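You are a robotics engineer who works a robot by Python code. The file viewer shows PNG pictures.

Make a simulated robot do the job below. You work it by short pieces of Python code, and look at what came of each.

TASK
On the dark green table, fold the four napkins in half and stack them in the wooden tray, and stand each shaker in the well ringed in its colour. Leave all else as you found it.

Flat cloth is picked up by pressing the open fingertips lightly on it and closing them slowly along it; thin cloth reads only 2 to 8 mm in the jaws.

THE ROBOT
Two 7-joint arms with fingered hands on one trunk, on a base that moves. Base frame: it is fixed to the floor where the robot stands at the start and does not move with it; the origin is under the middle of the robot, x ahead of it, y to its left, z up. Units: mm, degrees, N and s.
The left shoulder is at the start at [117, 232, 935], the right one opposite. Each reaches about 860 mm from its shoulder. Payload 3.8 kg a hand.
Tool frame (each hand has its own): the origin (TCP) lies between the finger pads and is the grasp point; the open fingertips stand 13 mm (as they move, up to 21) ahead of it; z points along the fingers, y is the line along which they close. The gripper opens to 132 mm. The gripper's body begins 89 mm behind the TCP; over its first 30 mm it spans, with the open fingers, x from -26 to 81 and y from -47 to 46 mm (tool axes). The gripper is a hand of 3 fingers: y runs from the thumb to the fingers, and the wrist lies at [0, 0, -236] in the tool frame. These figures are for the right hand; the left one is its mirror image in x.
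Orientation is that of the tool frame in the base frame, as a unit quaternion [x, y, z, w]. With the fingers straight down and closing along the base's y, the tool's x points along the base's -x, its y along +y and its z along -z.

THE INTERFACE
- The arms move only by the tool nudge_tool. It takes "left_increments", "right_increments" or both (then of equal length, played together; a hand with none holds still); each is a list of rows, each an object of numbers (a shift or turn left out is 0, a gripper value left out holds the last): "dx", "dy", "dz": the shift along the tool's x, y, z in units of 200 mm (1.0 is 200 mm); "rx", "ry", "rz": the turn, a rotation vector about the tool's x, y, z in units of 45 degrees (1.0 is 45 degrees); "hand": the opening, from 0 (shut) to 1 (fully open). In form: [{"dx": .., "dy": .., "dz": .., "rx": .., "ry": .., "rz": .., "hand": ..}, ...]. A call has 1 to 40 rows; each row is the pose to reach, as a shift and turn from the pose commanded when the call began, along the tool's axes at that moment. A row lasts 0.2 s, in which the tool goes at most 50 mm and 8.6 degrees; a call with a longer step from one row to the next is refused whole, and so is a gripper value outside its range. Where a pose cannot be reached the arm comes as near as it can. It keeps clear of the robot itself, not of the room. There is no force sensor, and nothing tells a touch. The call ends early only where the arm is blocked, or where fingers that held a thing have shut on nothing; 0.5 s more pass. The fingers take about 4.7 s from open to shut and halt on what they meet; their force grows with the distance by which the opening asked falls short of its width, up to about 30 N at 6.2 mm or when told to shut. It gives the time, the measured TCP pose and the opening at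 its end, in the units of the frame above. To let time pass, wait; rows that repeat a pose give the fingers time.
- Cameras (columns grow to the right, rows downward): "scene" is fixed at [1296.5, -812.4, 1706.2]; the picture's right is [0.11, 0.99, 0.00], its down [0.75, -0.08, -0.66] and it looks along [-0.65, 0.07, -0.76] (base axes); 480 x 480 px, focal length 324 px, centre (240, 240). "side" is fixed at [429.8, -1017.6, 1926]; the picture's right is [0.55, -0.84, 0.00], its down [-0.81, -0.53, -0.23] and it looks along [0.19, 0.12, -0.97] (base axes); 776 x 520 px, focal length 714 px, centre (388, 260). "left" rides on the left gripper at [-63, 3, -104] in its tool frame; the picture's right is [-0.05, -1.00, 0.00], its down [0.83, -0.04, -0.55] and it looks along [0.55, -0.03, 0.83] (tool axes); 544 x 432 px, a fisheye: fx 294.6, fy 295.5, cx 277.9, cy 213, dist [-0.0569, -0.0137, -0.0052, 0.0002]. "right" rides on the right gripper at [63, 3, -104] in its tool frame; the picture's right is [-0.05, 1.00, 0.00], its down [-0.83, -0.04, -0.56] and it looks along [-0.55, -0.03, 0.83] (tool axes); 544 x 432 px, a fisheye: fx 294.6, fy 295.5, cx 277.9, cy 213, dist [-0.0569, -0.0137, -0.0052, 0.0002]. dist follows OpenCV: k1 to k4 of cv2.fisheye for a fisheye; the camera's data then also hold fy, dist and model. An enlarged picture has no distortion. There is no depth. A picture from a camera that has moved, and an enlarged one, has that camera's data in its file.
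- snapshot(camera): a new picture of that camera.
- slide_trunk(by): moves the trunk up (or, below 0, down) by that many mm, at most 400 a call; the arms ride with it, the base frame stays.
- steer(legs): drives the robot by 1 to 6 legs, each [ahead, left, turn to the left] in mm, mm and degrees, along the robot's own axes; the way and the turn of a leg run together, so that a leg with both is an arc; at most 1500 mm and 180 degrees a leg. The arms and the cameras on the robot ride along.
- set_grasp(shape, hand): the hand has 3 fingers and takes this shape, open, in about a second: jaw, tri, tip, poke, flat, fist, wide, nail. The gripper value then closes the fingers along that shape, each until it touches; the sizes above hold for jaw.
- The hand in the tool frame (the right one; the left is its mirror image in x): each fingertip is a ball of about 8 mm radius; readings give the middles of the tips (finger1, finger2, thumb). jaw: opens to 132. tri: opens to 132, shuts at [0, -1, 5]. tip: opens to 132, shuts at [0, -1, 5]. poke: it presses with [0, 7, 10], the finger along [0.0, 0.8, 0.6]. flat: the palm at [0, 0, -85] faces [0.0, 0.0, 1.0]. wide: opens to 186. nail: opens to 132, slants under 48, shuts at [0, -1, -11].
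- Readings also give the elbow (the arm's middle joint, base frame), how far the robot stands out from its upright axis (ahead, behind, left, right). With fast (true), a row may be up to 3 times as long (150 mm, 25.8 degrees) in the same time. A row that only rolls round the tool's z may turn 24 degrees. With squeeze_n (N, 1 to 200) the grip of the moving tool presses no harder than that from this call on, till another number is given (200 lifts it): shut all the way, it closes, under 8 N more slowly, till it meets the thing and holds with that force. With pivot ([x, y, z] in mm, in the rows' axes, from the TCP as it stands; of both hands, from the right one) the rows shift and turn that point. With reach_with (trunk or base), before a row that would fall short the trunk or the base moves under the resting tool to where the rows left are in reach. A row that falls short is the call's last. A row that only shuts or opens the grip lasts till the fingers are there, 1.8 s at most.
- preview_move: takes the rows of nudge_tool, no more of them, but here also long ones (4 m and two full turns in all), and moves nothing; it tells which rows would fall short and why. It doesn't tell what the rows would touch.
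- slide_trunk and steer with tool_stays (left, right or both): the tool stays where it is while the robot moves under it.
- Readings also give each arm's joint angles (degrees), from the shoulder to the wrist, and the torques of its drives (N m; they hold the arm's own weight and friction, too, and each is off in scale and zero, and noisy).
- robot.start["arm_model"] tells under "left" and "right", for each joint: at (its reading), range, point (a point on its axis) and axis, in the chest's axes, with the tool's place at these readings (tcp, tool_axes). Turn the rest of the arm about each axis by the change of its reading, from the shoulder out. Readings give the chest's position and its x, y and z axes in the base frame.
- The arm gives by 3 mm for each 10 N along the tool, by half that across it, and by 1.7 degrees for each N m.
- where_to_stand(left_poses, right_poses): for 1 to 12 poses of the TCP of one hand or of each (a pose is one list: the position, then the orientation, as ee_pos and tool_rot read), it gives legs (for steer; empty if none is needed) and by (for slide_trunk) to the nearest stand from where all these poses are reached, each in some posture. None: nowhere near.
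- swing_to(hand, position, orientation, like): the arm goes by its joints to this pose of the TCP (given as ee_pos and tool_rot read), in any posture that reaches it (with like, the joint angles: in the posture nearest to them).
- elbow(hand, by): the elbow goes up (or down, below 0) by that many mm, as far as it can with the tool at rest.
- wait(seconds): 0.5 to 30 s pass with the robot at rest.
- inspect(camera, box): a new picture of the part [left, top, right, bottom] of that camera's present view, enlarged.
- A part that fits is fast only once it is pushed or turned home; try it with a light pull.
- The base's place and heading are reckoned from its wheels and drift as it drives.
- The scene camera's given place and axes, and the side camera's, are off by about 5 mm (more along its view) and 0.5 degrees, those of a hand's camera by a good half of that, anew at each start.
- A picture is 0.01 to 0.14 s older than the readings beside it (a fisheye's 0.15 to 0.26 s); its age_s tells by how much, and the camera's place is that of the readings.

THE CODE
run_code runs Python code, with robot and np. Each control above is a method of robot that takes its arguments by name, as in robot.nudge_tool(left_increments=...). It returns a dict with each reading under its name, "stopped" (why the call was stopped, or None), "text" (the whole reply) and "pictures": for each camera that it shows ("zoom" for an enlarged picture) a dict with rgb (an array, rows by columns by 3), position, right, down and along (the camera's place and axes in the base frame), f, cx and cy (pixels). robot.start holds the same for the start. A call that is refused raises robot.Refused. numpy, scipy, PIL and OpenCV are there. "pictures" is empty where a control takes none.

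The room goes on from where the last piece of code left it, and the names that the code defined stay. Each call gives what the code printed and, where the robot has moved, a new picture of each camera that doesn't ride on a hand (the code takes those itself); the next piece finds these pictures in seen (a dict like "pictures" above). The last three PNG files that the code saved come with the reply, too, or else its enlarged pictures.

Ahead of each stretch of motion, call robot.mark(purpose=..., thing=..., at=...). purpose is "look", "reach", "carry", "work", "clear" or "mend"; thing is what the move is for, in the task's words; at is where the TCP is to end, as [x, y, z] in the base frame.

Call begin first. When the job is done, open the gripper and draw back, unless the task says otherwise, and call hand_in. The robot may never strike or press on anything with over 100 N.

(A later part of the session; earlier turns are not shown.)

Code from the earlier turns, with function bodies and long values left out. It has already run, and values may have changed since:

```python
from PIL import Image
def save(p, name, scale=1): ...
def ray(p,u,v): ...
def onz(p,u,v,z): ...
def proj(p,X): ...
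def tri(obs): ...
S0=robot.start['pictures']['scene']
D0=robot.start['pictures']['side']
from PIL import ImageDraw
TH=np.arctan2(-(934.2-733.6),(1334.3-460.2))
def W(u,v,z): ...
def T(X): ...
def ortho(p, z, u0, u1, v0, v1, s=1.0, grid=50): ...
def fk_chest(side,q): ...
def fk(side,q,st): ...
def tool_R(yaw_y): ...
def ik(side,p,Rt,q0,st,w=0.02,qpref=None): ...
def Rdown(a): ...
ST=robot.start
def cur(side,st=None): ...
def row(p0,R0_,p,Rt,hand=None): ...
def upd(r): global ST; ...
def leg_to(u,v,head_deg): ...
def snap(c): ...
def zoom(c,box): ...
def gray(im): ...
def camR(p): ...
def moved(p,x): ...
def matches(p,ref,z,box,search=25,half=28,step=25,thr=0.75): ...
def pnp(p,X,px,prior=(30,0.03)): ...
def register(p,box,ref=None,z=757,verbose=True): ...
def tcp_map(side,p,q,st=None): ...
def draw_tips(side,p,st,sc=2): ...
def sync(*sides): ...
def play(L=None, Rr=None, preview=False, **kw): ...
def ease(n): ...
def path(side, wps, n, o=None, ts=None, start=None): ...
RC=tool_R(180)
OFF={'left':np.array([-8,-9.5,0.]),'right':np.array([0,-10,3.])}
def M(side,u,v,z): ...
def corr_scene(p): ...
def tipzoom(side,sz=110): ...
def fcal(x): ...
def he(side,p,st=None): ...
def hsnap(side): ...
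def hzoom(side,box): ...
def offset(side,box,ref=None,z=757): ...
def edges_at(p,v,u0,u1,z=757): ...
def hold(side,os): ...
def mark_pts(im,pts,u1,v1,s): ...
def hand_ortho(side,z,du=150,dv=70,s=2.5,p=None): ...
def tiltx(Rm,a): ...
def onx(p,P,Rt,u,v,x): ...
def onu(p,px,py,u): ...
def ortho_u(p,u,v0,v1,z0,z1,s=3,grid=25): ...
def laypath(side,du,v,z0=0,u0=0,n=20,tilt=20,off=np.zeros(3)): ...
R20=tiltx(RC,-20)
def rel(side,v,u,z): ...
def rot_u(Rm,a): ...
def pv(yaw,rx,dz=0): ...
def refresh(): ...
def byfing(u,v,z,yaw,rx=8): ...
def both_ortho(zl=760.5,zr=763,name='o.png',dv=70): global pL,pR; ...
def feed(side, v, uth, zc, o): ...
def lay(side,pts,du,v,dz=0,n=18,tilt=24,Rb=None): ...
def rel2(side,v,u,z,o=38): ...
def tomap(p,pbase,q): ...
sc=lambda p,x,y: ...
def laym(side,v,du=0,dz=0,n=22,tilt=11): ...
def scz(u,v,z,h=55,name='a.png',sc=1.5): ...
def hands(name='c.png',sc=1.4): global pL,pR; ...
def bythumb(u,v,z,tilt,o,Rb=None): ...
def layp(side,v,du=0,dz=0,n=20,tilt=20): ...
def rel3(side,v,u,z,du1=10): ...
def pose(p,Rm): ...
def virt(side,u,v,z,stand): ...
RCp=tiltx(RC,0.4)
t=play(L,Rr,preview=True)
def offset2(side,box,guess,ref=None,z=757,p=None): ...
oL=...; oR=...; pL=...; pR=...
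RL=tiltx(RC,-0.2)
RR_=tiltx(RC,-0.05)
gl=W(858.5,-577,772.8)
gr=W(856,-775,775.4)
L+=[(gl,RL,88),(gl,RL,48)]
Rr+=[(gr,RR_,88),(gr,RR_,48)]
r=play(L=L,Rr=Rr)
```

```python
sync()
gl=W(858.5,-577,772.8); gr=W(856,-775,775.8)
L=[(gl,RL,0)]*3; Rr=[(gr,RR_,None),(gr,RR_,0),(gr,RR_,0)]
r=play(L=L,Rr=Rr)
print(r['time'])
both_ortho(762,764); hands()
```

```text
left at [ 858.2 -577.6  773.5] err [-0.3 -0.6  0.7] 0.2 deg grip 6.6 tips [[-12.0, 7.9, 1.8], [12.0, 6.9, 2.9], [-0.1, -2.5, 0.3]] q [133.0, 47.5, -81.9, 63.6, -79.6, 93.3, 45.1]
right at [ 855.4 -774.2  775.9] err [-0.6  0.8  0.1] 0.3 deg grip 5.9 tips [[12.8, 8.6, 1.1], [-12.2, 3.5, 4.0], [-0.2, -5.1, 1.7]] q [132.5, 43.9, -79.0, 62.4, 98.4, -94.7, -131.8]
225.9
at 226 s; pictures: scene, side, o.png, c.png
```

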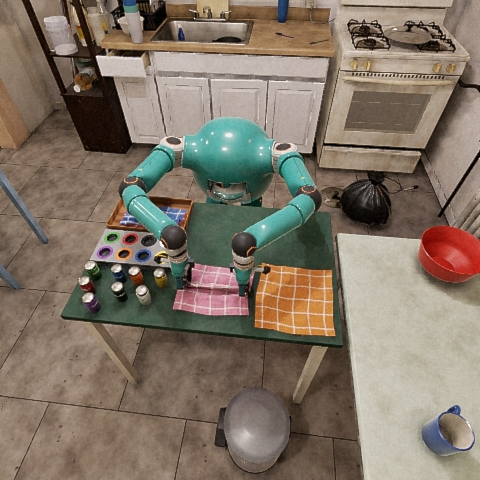

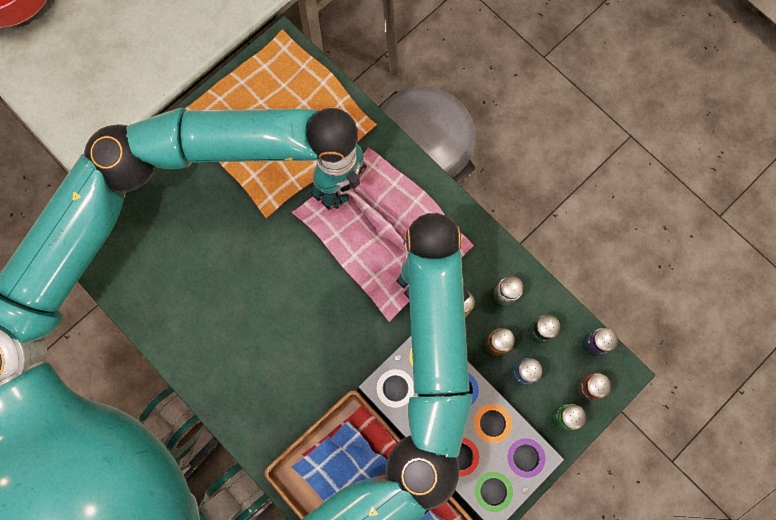

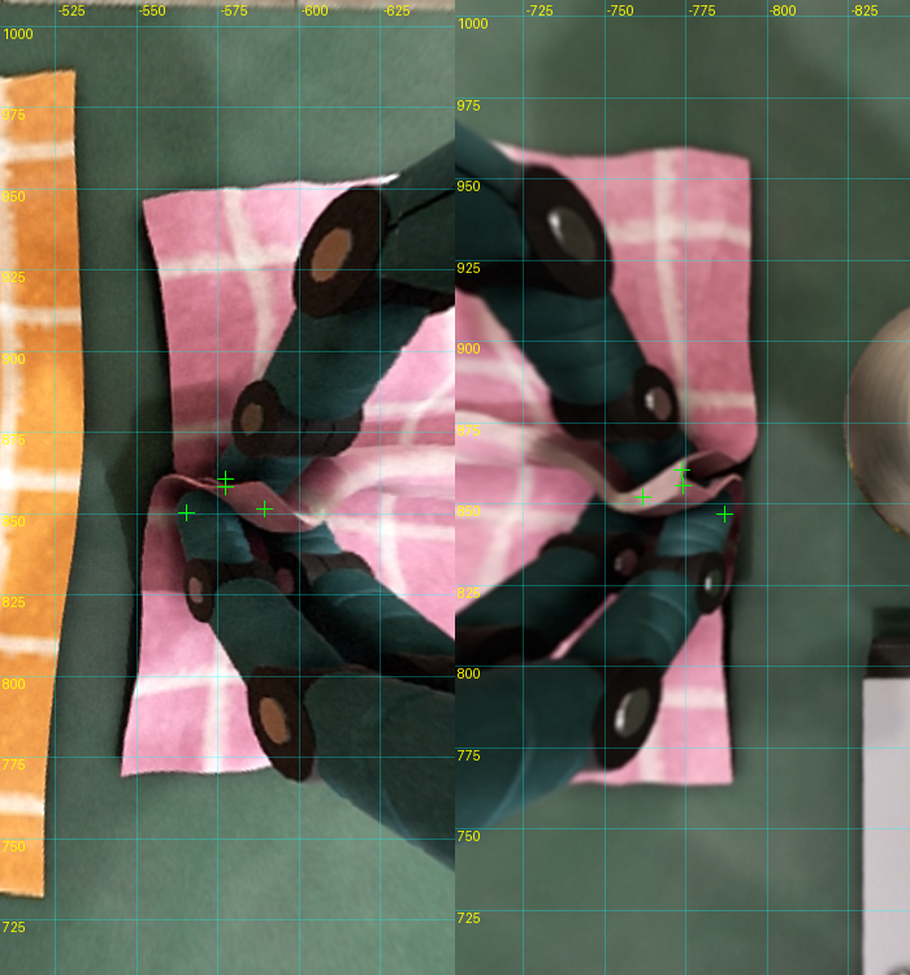

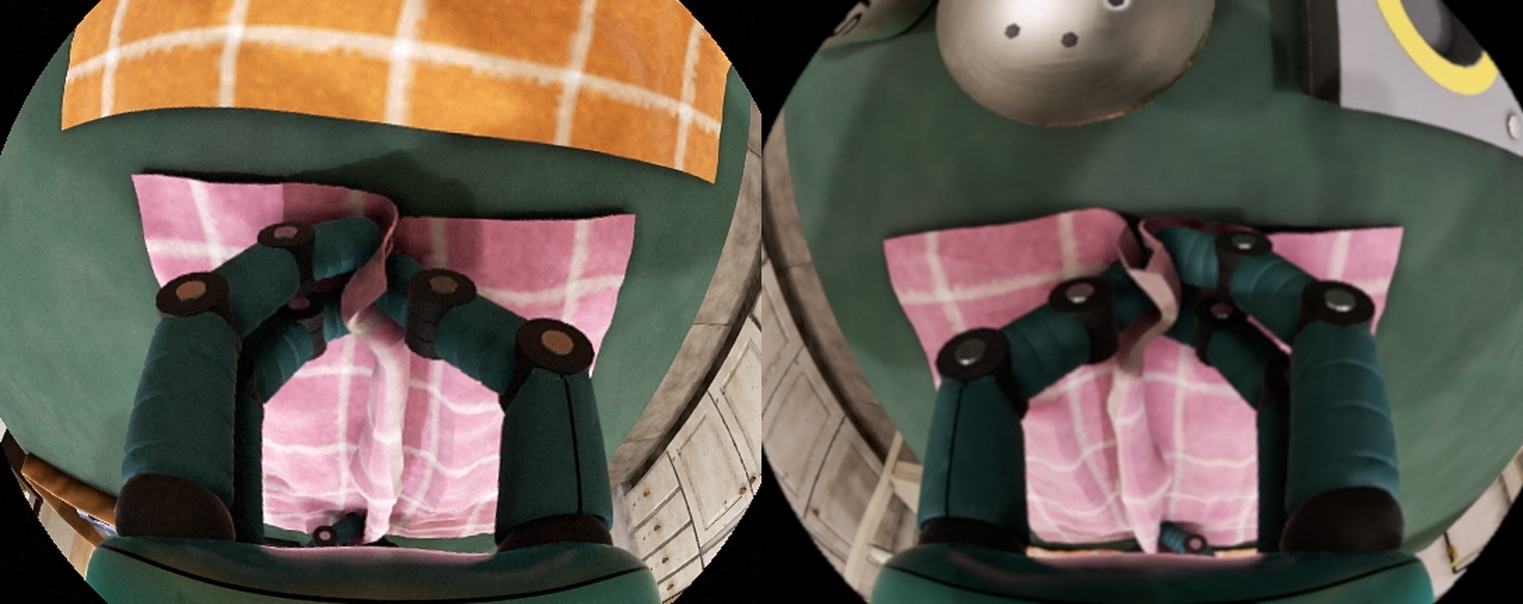

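```python
sync()
B=T(list(ST['robot x, y, heading'][:2])+[0]); stand=np.array([130,-835]); dB=B[:2]-stand
def carry_path(side,u0,v0,v1,z1,e,n=24):
    uE,vE=478+dB[0],v1+dB[1]; dv=vE-(v0+e)
    return path(side,[(W(u0,v0+e*.6,800),RC),(W(u0-8,v0+e,855),RC),(W(u0-60,v0+e,z1-12),RC),(W(u0-170,v0+e+dv*.3,z1),RC),(W(uE,vE,z1),RC)],n,ts=[0,.12,.28,.44,.66,1])
L=carry_path('left',858,-577,-876,916,-2); Rr=carry_path('right',856,-775,-1070,918,2)
t=play(L,Rr,preview=True); print(t[:300])
if t.startswith('every'):
    robot.mark(purpose='carry',thing='pink napkin',at=[float(x) for x in W(582,-973,805)])
    r=play(L,Rr)
    if not r['stopped']:
        r=upd(robot.steer(legs=[leg_to(130,-835,np.degrees(TH))])); sync()
        print(T(r['left_ee_pos']),T(r['right_ee_pos']),T(list(r['robot x, y, heading'][:2])+[0]),r['robot x, y, heading'],r['time'])
    z1=scz(500,-975,840,h=50); hands()
    save(np.hstack([ortho(pL,772,420,660,-1000,-800,2.5,25),ortho(pR,774,420,660,-1160,-960,2.5,25)]),'o.png',1.3)
```

```text
every row is in reach
left fingertips at the last pose, as now bent (base frame): [[366.0, -826.0, 914.0], [362.0, -850.0, 913.0], [374.0, -840.0, 916.0]]
right fingertips at the last pose, as now bent (base frame): [[317.0, -1040.0, 917.0], [327.0, -1018.0, 914.0], [333.0, -1031.0, 917.0]]
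left at [ 549.8 -735.   915.9] err [ 1.1  0.2 -0.1] 0.2 deg grip 6.6 tips [[-12.0, 7.9, 1.8], [12.0, 6.9, 2.9], [-0.1, -2.5, 0.3]] q [156.6, 41.3, -71.7, 106.1, -55.6, 95.3, 102.6]
right at [ 549.8 -930.2  917.4] err [ 1.  -0.9 -0.6] 0.3 deg grip 4.7 tips [[12.8, 8.6, 1.1], [-12.2, 3.5, 4.0], [0.4, -4.2, 0.8]] q [149.1, 95.2, -66.6, 129.6, 131.0, -106.9, -104.9]
[ 479.6 -876.7  916.2] [  479.1 -1071.7   917.6] [ 134.4 -836.6    0. ] [-56.1, -845.5, -13.0] 233.2
at 234 s; pictures: scene, side, a.png, c.png, o.png
```

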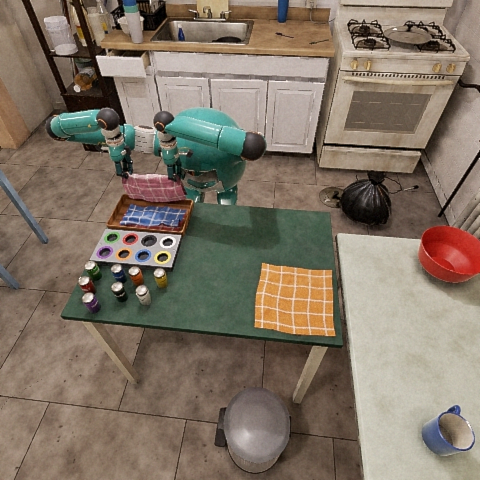

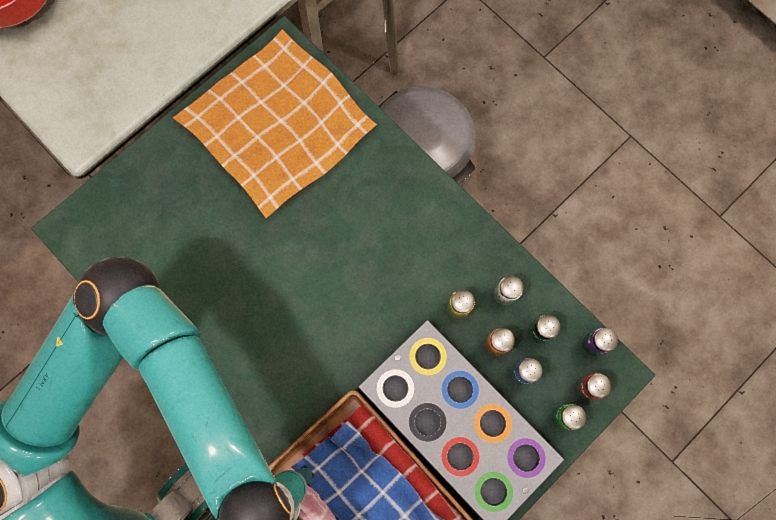

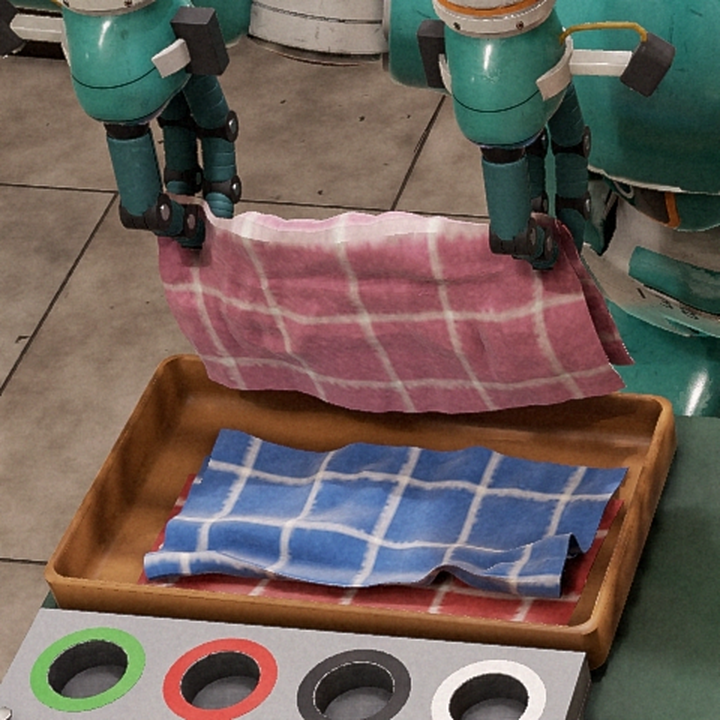

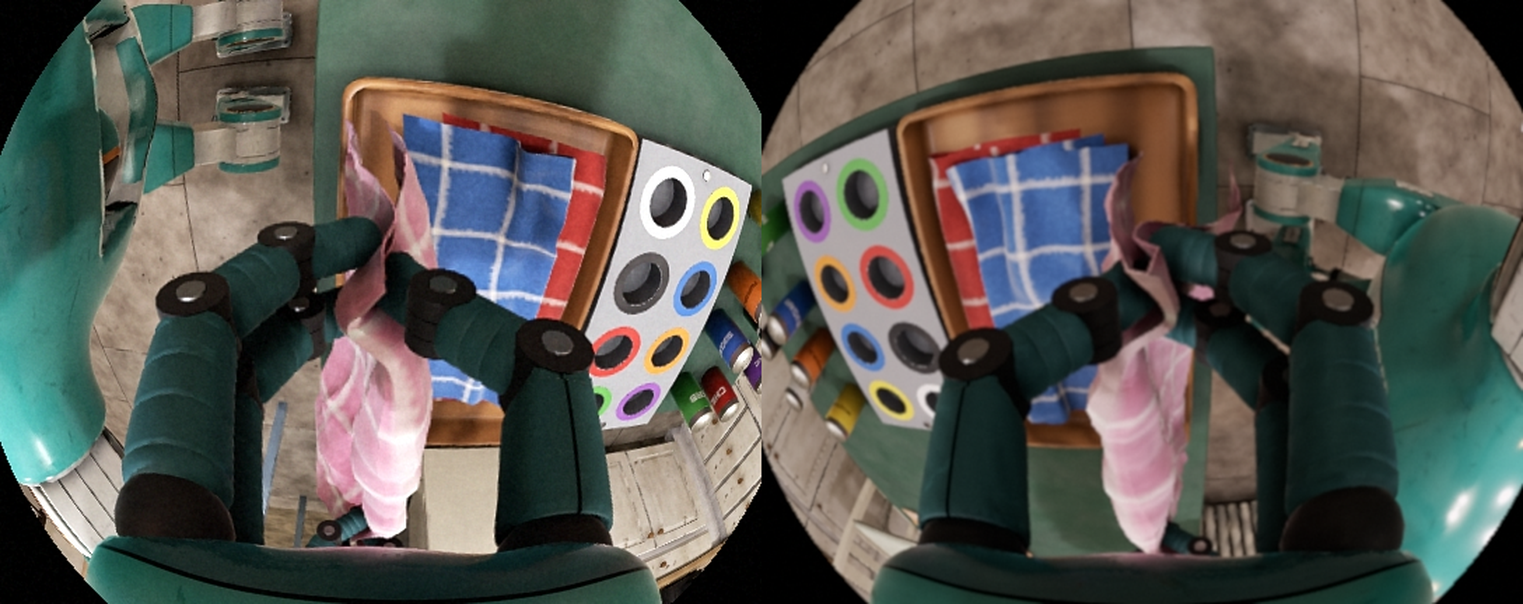

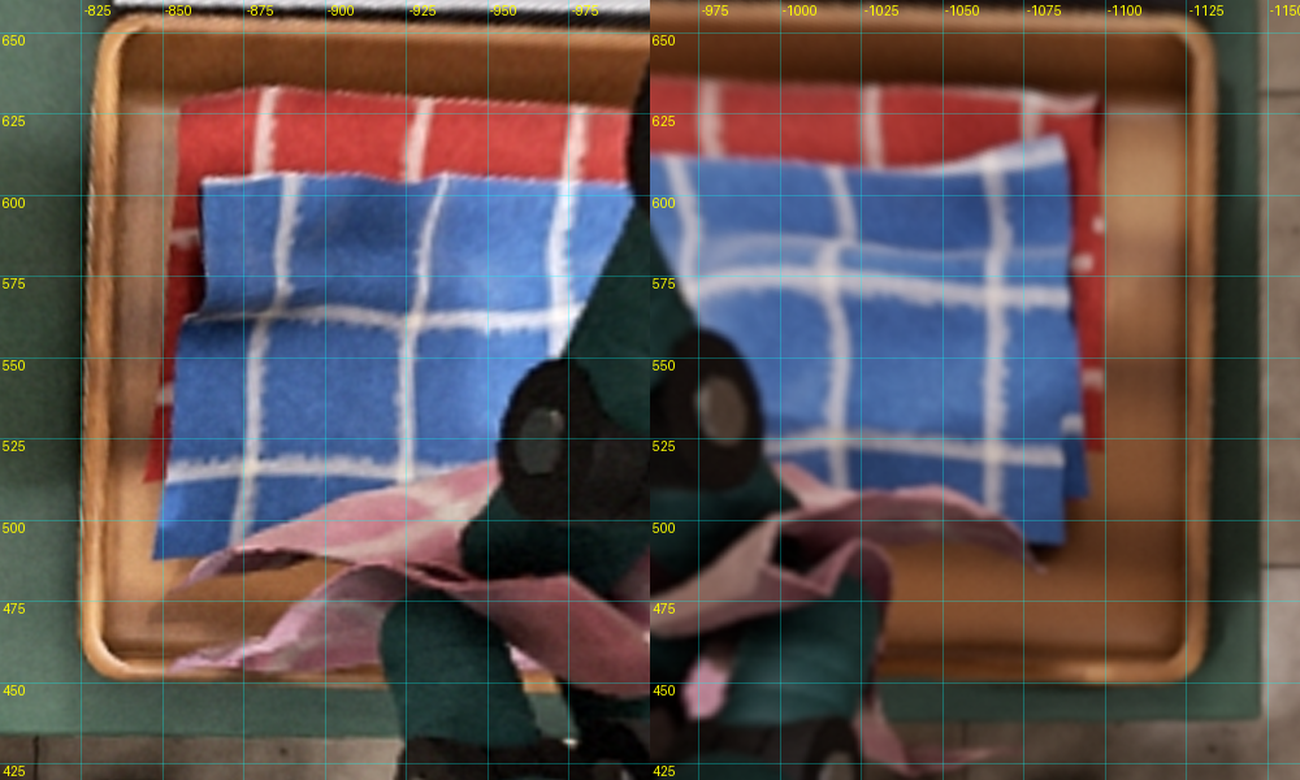

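```python
zs=corr_scene(z1)
for px in [(238,390),(330,403),(400,412),(500,410),(624,388),(633,364)]:
    print(px,[ (T(onz(zs,px[0]/1.5,px[1]/1.5,z))+np.array([-2,-13,6])).round(0).tolist() for z in (800,810)])
def tri2(pa,a,pb,b):
    o1,d1=ray(pa,*a); o2,d2=ray(pb,*b); t=np.linalg.lstsq(np.c_[d1,-d2],o2-o1,rcond=None)[0]
    return T((o1+t[0]*d1+o2+t[1]*d2)/2).round(1), np.linalg.norm(o1+t[0]*d1-o2-t[1]*d2).round(1)
zsl=dict(zs); zsl['position']=zs['position']+W(-4,-15,5)
zsr=dict(zs); zsr['position']=zs['position']+W(-2,-10,7)
print('L far',tri2(zsl,(624/1.5,388/1.5),pL,(390/1.4,127/1.4)),'L near',tri2(zsl,(633/1.5,364/1.5),pL,(348/1.4,120/1.4)))
print('R far',tri2(zsr,(238/1.5,390/1.5),pR,((1141-762)/1.4,151/1.4)))
```

```text
(238, 390) [[490.0, -1076.0, 806.0], [501.0, -1070.0, 816.0]]
(330, 403) [[495.0, -1019.0, 806.0], [506.0, -1013.0, 816.0]]
(400, 412) [[498.0, -977.0, 806.0], [509.0, -971.0, 816.0]]
(500, 410) [[490.0, -920.0, 806.0], [501.0, -915.0, 816.0]]
(624, 388) [[464.0, -853.0, 806.0], [475.0, -849.0, 816.0]]
(633, 364) [[443.0, -852.0, 806.0], [454.0, -848.0, 816.0]]
L far (array([ 479.8, -848. ,  821.1]), np.float64(1.5)) L near (array([ 459.5, -846. ,  821.6]), np.float64(3.7))
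R far (array([  481.4, -1083.4,   795.5]), np.float64(9.6))
at 234 s; pictures: none, as the robot has not moved
```

```python
def layq(side,v,du=0,dz=0,n=20):
    pts=[(480,893,8),(487,873,11),(502,856,13),(524,838,16),(551,820,18),(578,806,20)]
    return path(side,[(W(u+du,v,z+dz),tiltx(RC,-t)) for u,z,t in pts],n)
Ls=layq('left',-877,du=0,dz=-2); Rs=layq('right',-1071.5,du=0,dz=0)
t=play(Ls,Rs,preview=True); print(t[:400])
def lookstack(zz=776):
    z1=scz(560,-975,800,h=46); hands()
    save(np.hstack([ortho(pL,zz,440,650,-1000,-820,3,25),ortho(pR,zz+1,440,650,-1140,-970,3,25)]),'o.png',1.2)
if t.startswith('every'):
    r=play(Ls,Rs); lookstack()
```

```text
every row is in reach
left fingertips at the last pose, as now bent (base frame): [[362.0, -971.0, 805.0], [357.0, -994.0, 804.0], [370.0, -985.0, 803.0]]
right fingertips at the last pose, as now bent (base frame): [[313.0, -1184.0, 808.0], [321.0, -1161.0, 804.0], [327.0, -1174.0, 804.0]]
left at [ 577.4 -877.3  803.9] err [-0.6 -0.3 -0.1] 0.2 deg grip 5.5 tips [[-11.9, 7.9, 2.9], [11.9, 7.3, 3.2], [-0.7, -3.7, 1.1]] q [137.4, 36.5, -77.9, 83.3, -57.8, 97.6, 79.2]
right at [  577.5 -1072.1   805.9] err [-0.5 -0.6 -0.1] 0.3 deg grip 4.3 tips [[12.8, 8.6, 1.1], [-12.2, 3.5, 4.0], [0.4, -4.2, 0.8]] q [130.8, 81.3, -78.8, 106.2, 121.4, -104.2, -122.9]
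at 238 s; pictures: scene, side, a.png, c.png, o.png
```

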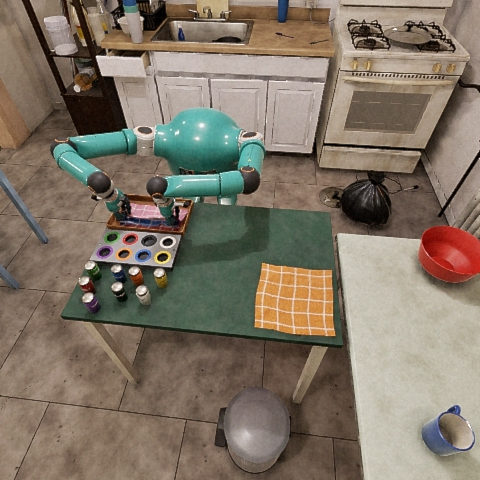

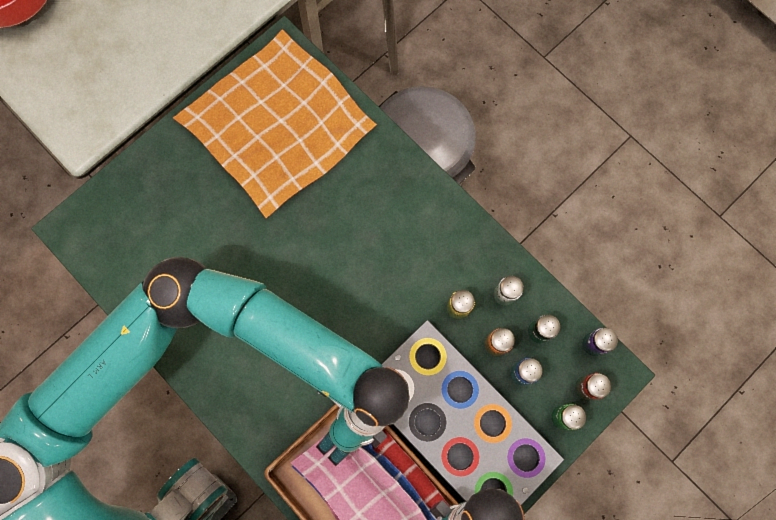

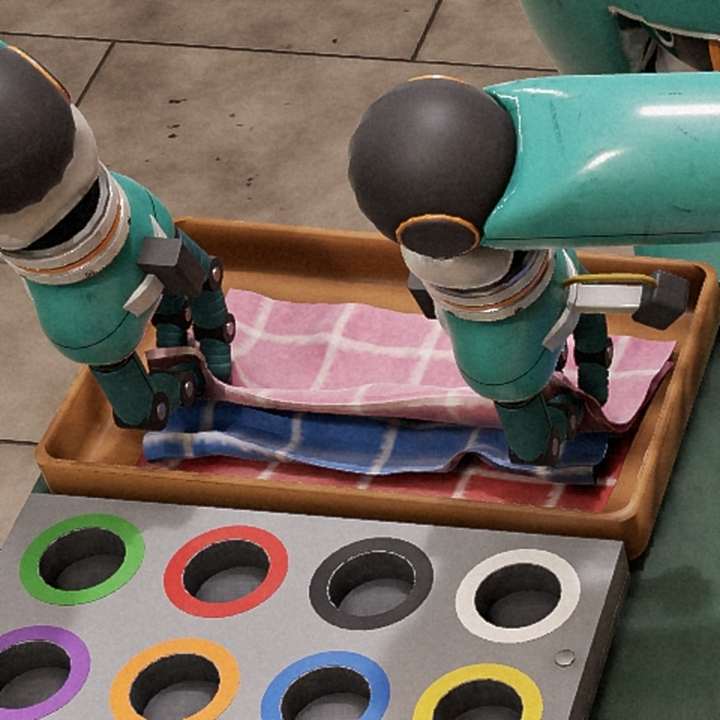

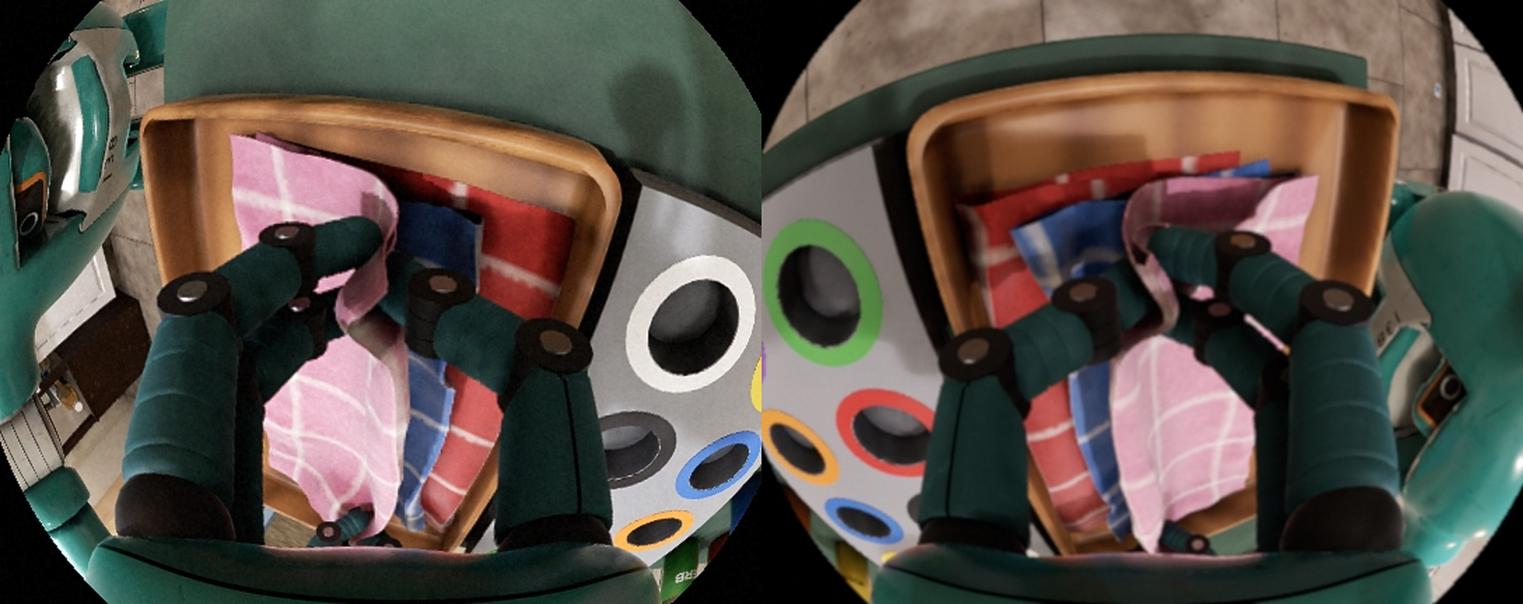

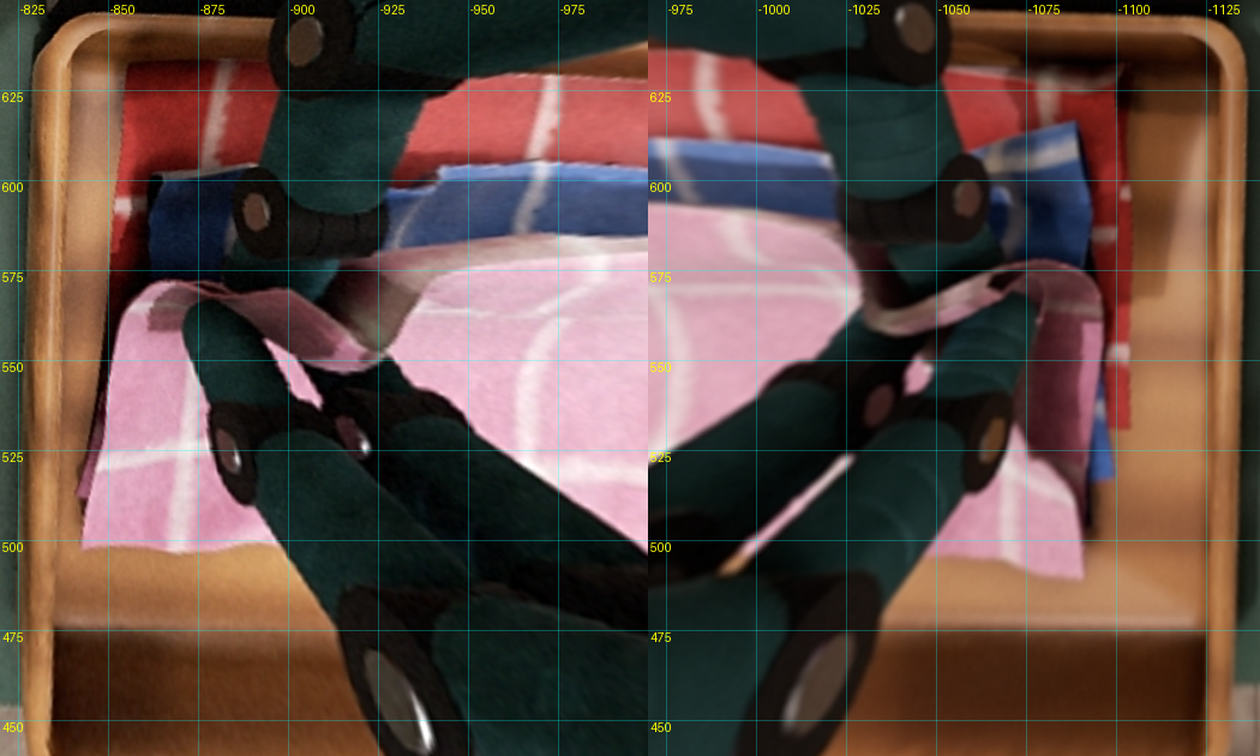

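```python
def rel4(side,v,u,z):
    s=path(side,[(W(u,v,z),R20)],2)+[(W(u,v,z),R20,38),(W(u,v,z),R20,38)]
    s+=path(side,[(W(u+22,v,z+12),R20),(W(u+42,v,z+45),tiltx(RC,-10)),(W(u+48,v,z+85),RC)],10,o=44,start=(s[-1][0],R20))
    return s
Ls=rel4('left',-879,581,801); Rs=rel4('right',-1075,583,803)
t=play(Ls,Rs,preview=True); print(t[:200])
if t.startswith('every'):
    robot.mark(purpose='clear',thing='pink napkin',at=[float(x) for x in W(630,-977,887)])
    r=play(Ls,Rs); lookstack(774)
```

```text
every row is in reach
left fingertips at the last pose, as now bent (base frame): [[411.0, -984.0, 883.0], [407.0, -1008.0, 882.0], [419.0, -998.0, 885.0]]
right fingertips at the last pose, as now be
left at [ 628.8 -879.5  886. ] err [-0.2 -0.5  0. ] 0.1 deg grip 43.3 tips [[-12.1, 29.7, 5.5], [12.2, 29.7, 5.0], [-0.6, -30.6, 3.9]] q [148.7, 37.9, -77.2, 81.9, -67.6, 99.2, 78.7]
right at [  630.2 -1075.6   887.7] err [-0.8 -0.6 -0.3] 0.3 deg grip 42.9 tips [[11.3, 29.8, 6.5], [-12.3, 30.3, 6.8], [-0.2, -31.2, 4.5]] q [140.2, 82.8, -73.8, 104.3, 112.8, -105.1, -123.7]
at 242 s; pictures: scene, side, a.png, c.png, o.png
```

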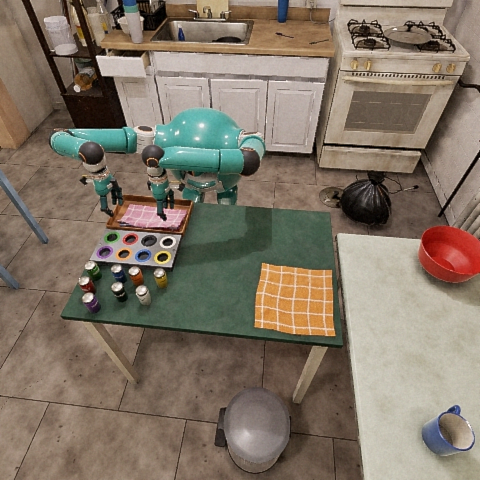

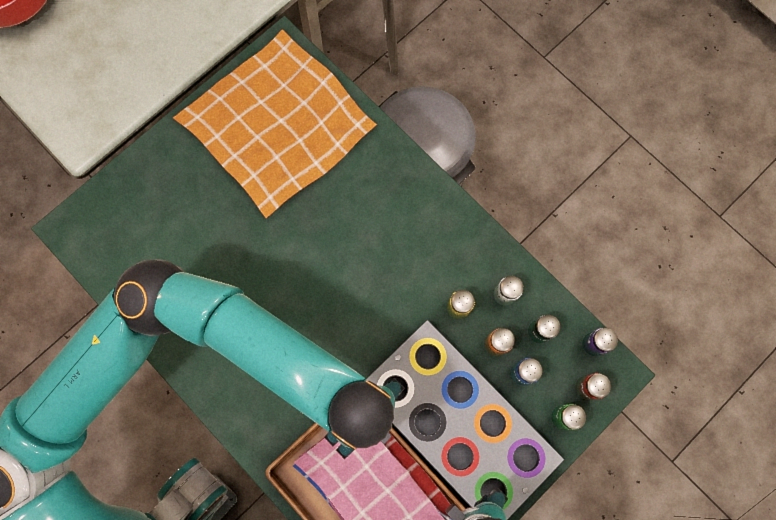

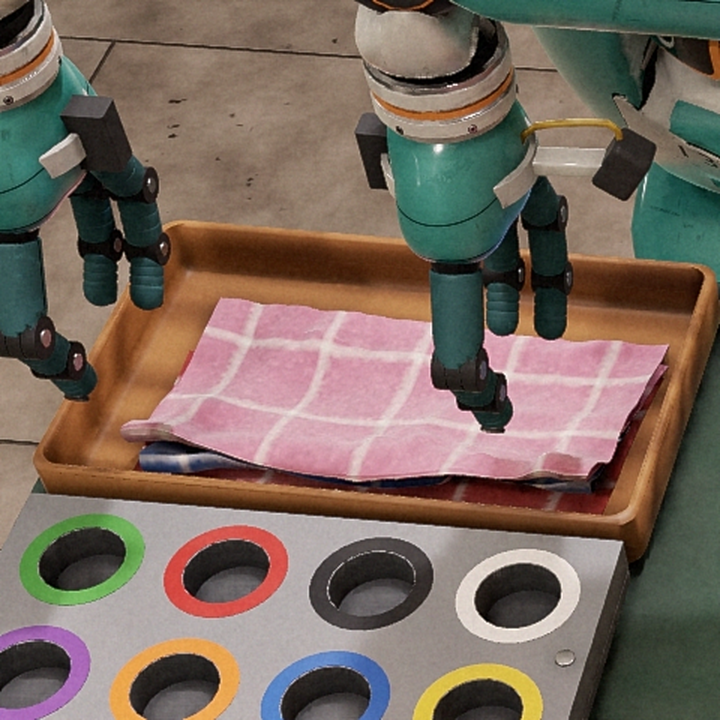

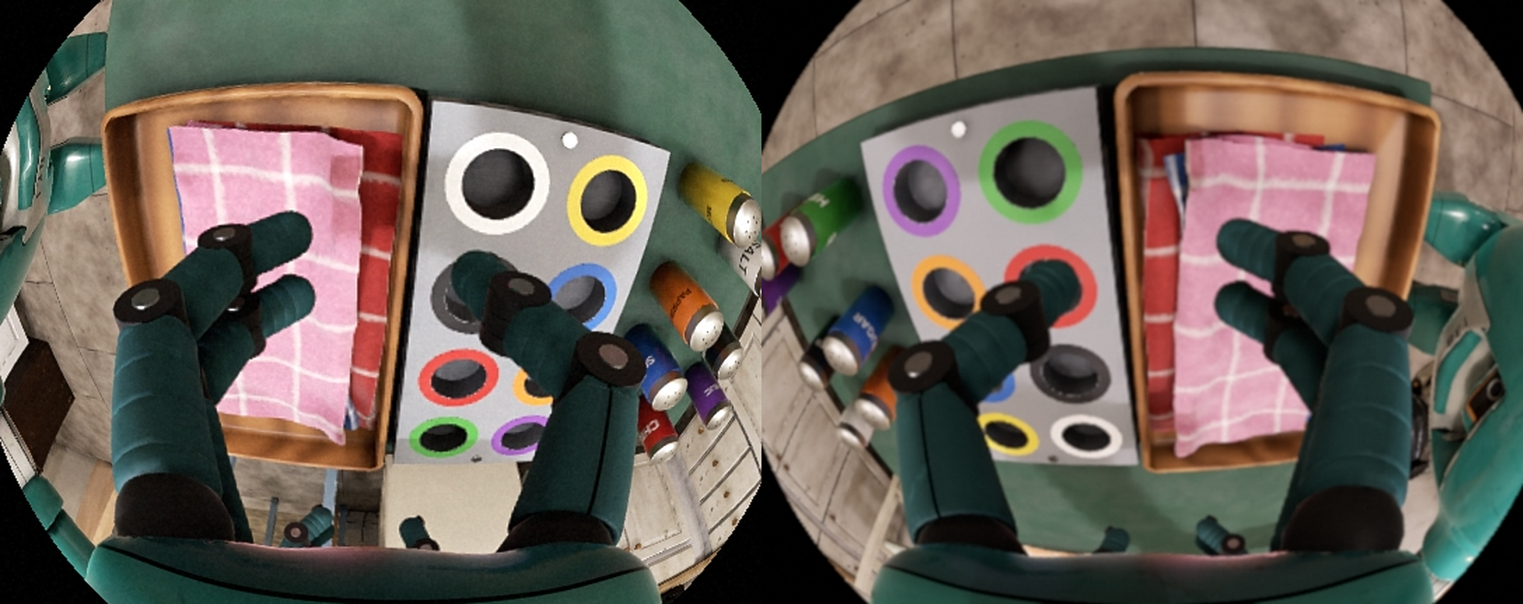

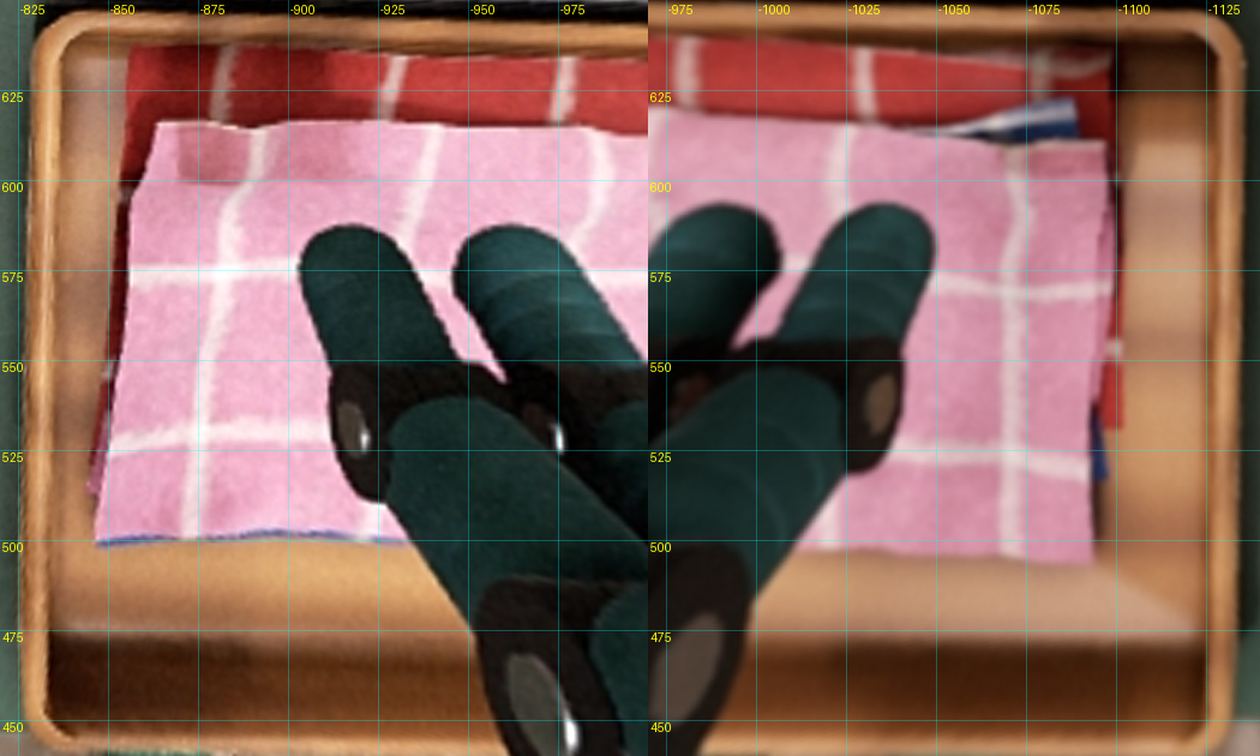

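```python
print(tri2(corr_scene(snap('scene')),(337.5,233),D0,(77,177)))
robot.mark(purpose='reach',thing='orange napkin',at=[float(x) for x in M('left',862,-382,770)])
r=upd(robot.steer(legs=[leg_to(207,-420,np.degrees(TH))])); sync()
print(T(r['left_ee_pos']),T(r['right_ee_pos']),T(list(r['robot x, y, heading'][:2])+[0]),r['robot x, y, heading'],r['time'])
OFF['left']=np.array([-3.6,-20.2,5.]); OFF['right']=np.array([-0.9,-12.4,7.2])
L=path('left',[(M('left',800,-350,858),RC),(M('left',862,-280,797),RL)],14,o=88)
Rr=path('right',[(M('right',795,-555,858),RC),(M('right',857,-485,797),RR_)],14,o=88)
t=play(L,Rr,preview=True); print(t[:300])
```

```text
(array([ 548.4, -216.2,  748.8]), np.float64(1.6))
STOPPED: stopped in leg 1: the robot was blocked (the scanner: something stands in the base's way); the commanded pose is now the measured one
[ 699.4 -476.3  885.8] [ 700.7 -672.2  888. ] [ 199.2 -427.     0. ] [98.6, -460.7, -13.1] 250.6
every row is in reach
left fingertips at the last pose, as now bent (base frame): [[743.0, -466.0, 796.0], [738.0, -490.0, 797.0], [800.0, -491.0, 798.0]]
right fingertips at the last pose, as now bent (base frame): [[691.0, -681.0, 798.0], [697.0, -658.0, 798.0], [754.0, -683.0, 800.0]]
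at 251 s; pictures: scene, side
```

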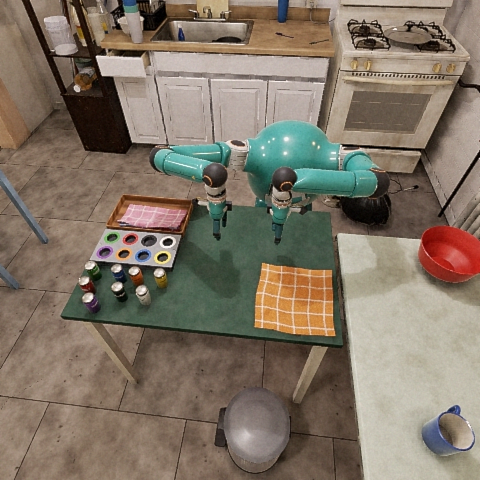

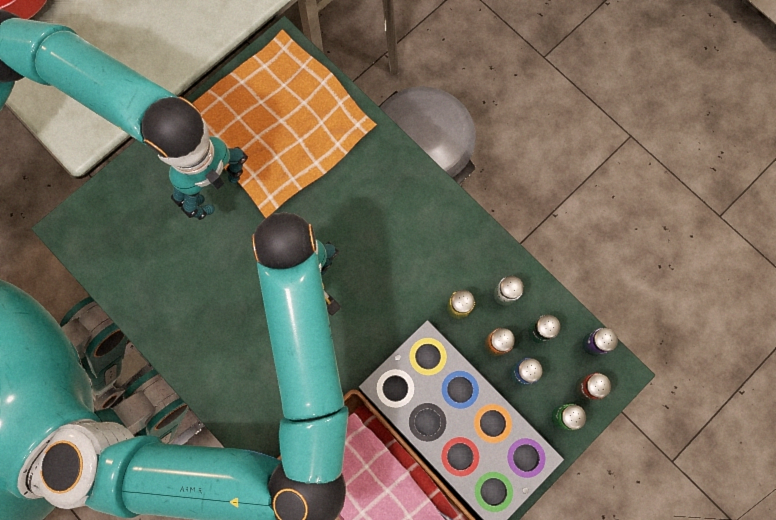

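```python
r=play(L,Rr)
oL,pL,qL=offset2('left',(735,1000,-500,-260),OFF['left']); oR,pR,qR=offset2('right',(735,1000,-510,-260),OFF['right'])
both_ortho(762,764.5); hands()
```

```text
left at [ 858.7 -300.1  801.9] err [ 0.3  0.1 -0.1] 0.2 deg grip 85.4 tips [[-12.3, 52.7, 5.7], [12.8, 53.0, 4.8], [-0.5, -52.8, 3.5]] q [135.0, 49.9, -81.3, 63.6, -78.6, 96.2, 44.2]
right at [ 855.4 -497.5  803.7] err [-0.7 -0.1 -0.5] 0.3 deg grip 85.8 tips [[12.0, 51.3, 6.5], [-11.4, 50.5, 5.6], [0.4, -52.4, 4.1]] q [135.8, 40.7, -79.1, 57.5, 99.8, -97.5, -132.7]
n 46 med err 1.19 shift [-3.9  5.9 -2.1] rot [-1.23, -0.68, 0.84]
left tcp in map [ 860.6 -276.3  796.2] OFF [ -1.9 -23.9   5.7] tips [[807.8, -265.0, 789.9], [807.9, -290.1, 791.3], [913.4, -274.9, 793.1]]
n 51 med err 0.46 shift [-1.7  3.   2.3] rot [-0.54, -0.29, 0.09]
right tcp in map [ 855.1 -483.1  798.1] OFF [  0.4 -14.4   5.6] tips [[803.7, -495.1, 791.8], [804.6, -471.6, 792.5], [907.5, -483.5, 794.0]]
at 254 s; pictures: scene, side, o.png, c.png
```

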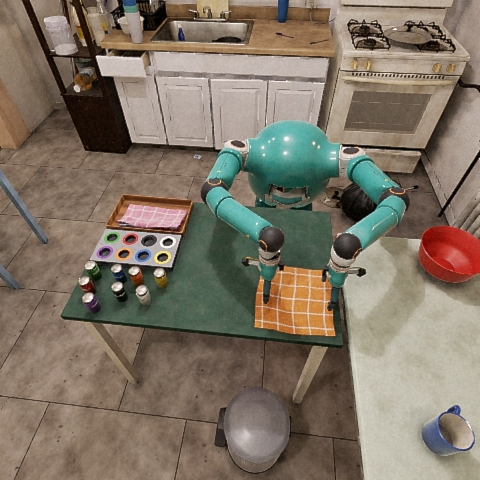

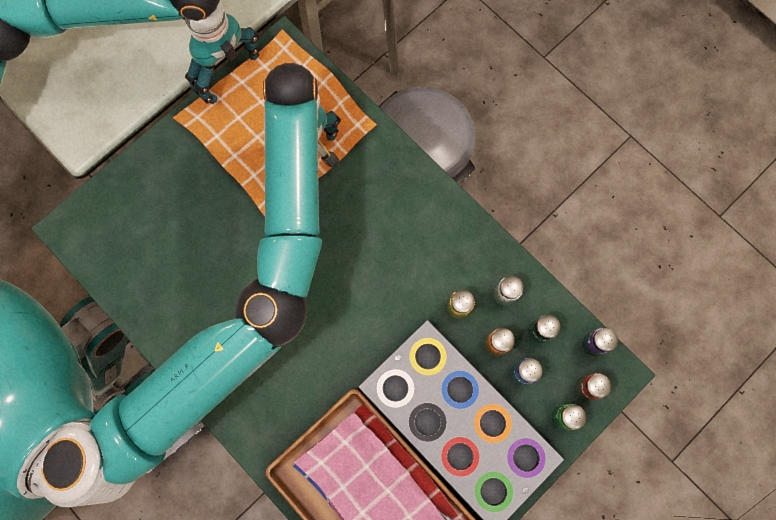

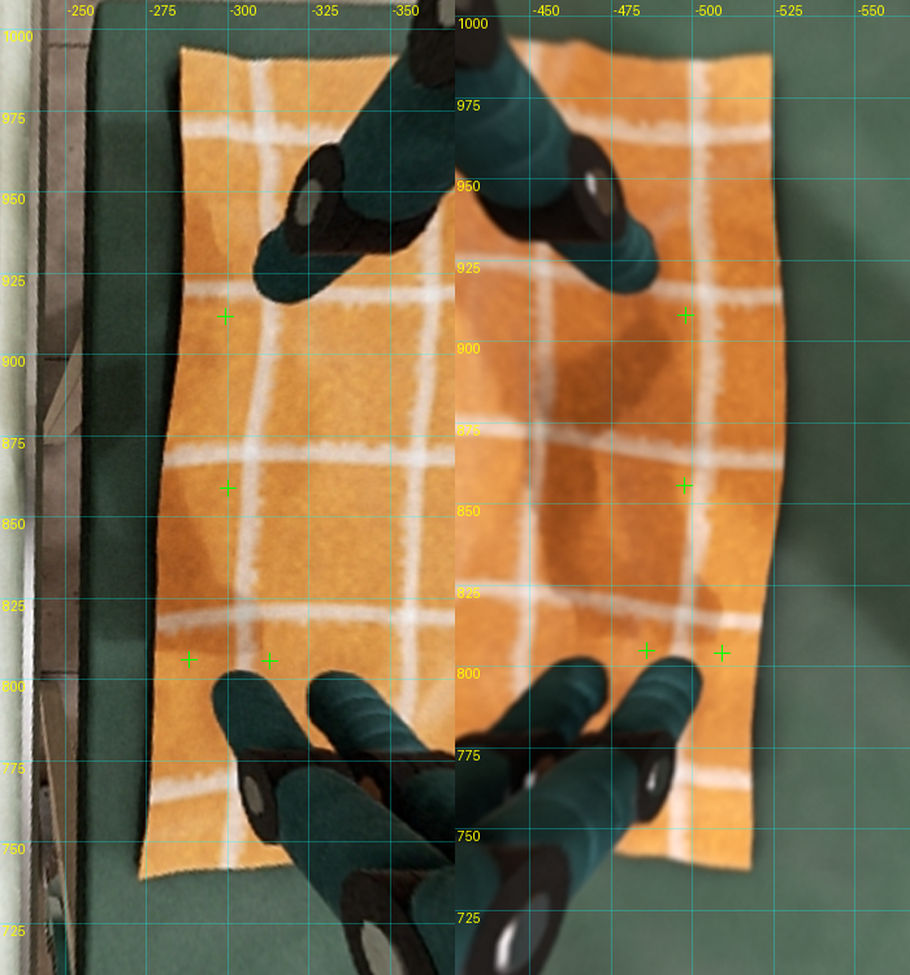

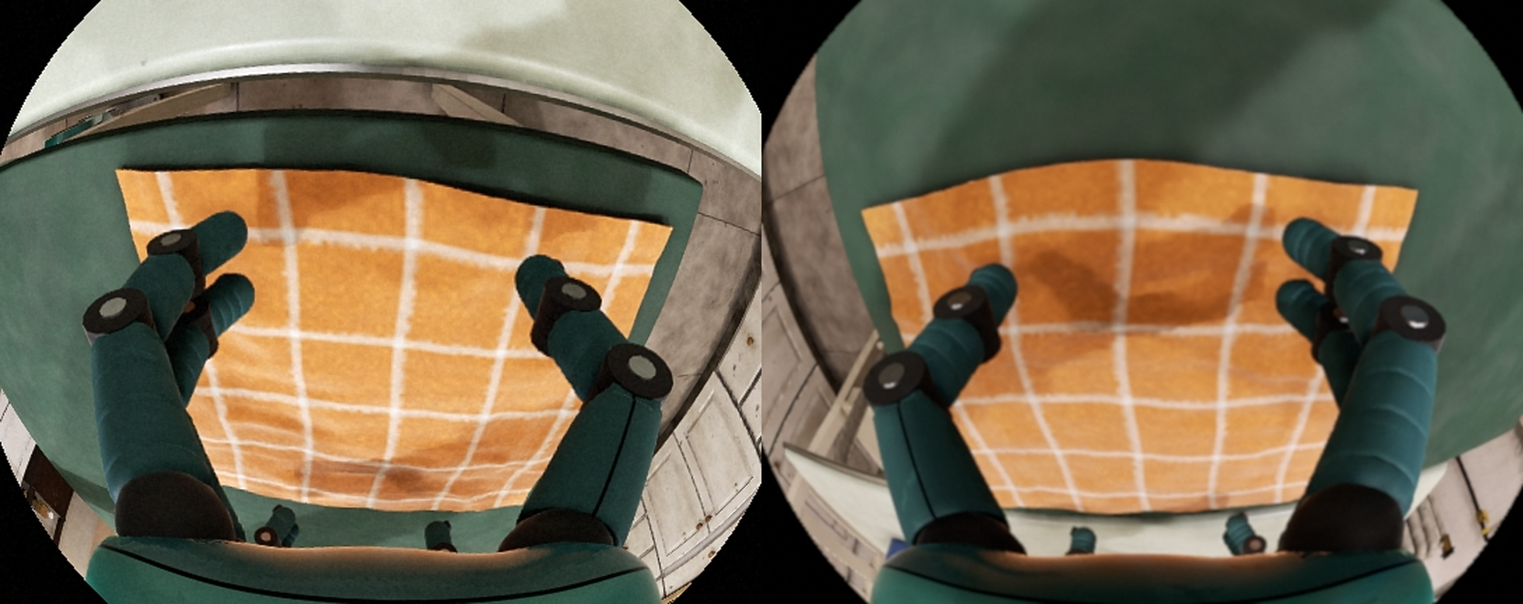

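```python
OFF['left']=oL;OFF['right']=oR
RL=tiltx(RC,-0.1); RR_=tiltx(RC,-0.05)
gl=W(857,-303,772.9); gr=W(854,-502,775.4)
robot.mark(purpose='work',thing='orange napkin',at=[float(x) for x in gl])
L=path('left',[(gl,RL)],6,o=88); Rr=path('right',[(gr,RR_)],6,o=88)
L+=[(gl,RL,88),(gl,RL,0),(gl,RL,0),(gl,RL,0)];Rr+=[(gr,RR_,88),(gr,RR_,0),(gr,RR_,0),(gr,RR_,0)]
r=play(L=L,Rr=Rr)
print(r['time'])
both_ortho(762,764); hands(); z1=scz(860,-385,780,h=50)
```

```text
STOPPED: stopped in row 10 (right hand): the held thing left the tool; the commanded pose is now the measured one
left at [ 857.2 -303.   772.9] err [ 0.2 -0.   0. ] 0.2 deg grip 19.1 tips [[-11.9, 5.3, -0.4], [11.6, 3.7, -1.3], [0.4, -6.8, -2.7]] q [132.5, 50.1, -81.7, 65.9, -79.6, 93.4, 45.5]
right at [ 854.2 -501.9  775.2] err [ 0.2  0.1 -0.2] 0.2 deg grip 17.2 tips [[11.6, 8.8, 1.9], [-12.7, 6.0, 0.7], [-0.3, -8.9, -1.3]] q [134.0, 42.2, -81.2, 61.1, 100.2, -94.0, -131.5]
time: 258.5
left_ee_pos: [767.7, -487.1, 772.9]
left_tool_rot: [-0.624, 0.781, 0.0, -0.001]
left_grip_width: 19.1
left_shape: jaw
left_fingertips: [[-11.9, 5.3, -0.4], [11.6, 3.7, -1.3], [0.4, -6.8, -2.7]]
left_joint angles: [132.5, 50.1, -81.7, 65.9, -79.6, 93.4, 45.5]
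left_joint torques: [18.58, 5.48, 6.24, 0.26, 0.03, 0.26, 0.41]
left_elbow: [588.0, -250.0, 986.8]
right_ee_pos: [720.3, -680.3, 775.2]
right_tool_rot: [-0.622, 0.783, 0.002, 0.0]
right_grip_width: 17.2
right_shape: jaw
right_fingertips: [[11.6, 8.8, 1.9], [-12.7, 6.0, 0.7], [-0.3, -8.9, -1.3]]
right_joint angles: [134.0, 42.2, -81.2, 61.1, 100.2, -94.0, -131.5]
right_joint torques: [19.99, 4.06, 5.56, -1.34, -0.02, 0.04, 0.03]
right_elbow: [461.9, -829.2, 986.2]
left joints allow a turn about the tool's z of: [210.0, -130.0]
right joints allow a turn about the tool's z of: [310.0, -40.0]
trunk travel left (down, up): [-216.0, 265.0]
robot x, y, heading: [98.6, -460.8, -13.1]
stands out: [720.0, 300.0, 390.0, 340.0]
chest position: [170.6, -479.2, 922.7]
chest axes: [[0.7754, -0.1806, -0.6051], [0.2269, 0.9739, 0.0], [0.5894, -0.1373, 0.7961]]
stopped in row 10 (right hand): the held thing left the tool; the commanded pose is now the measured one
258.5
at 259 s; pictures: scene, side, o.png, c.png, a.png
```

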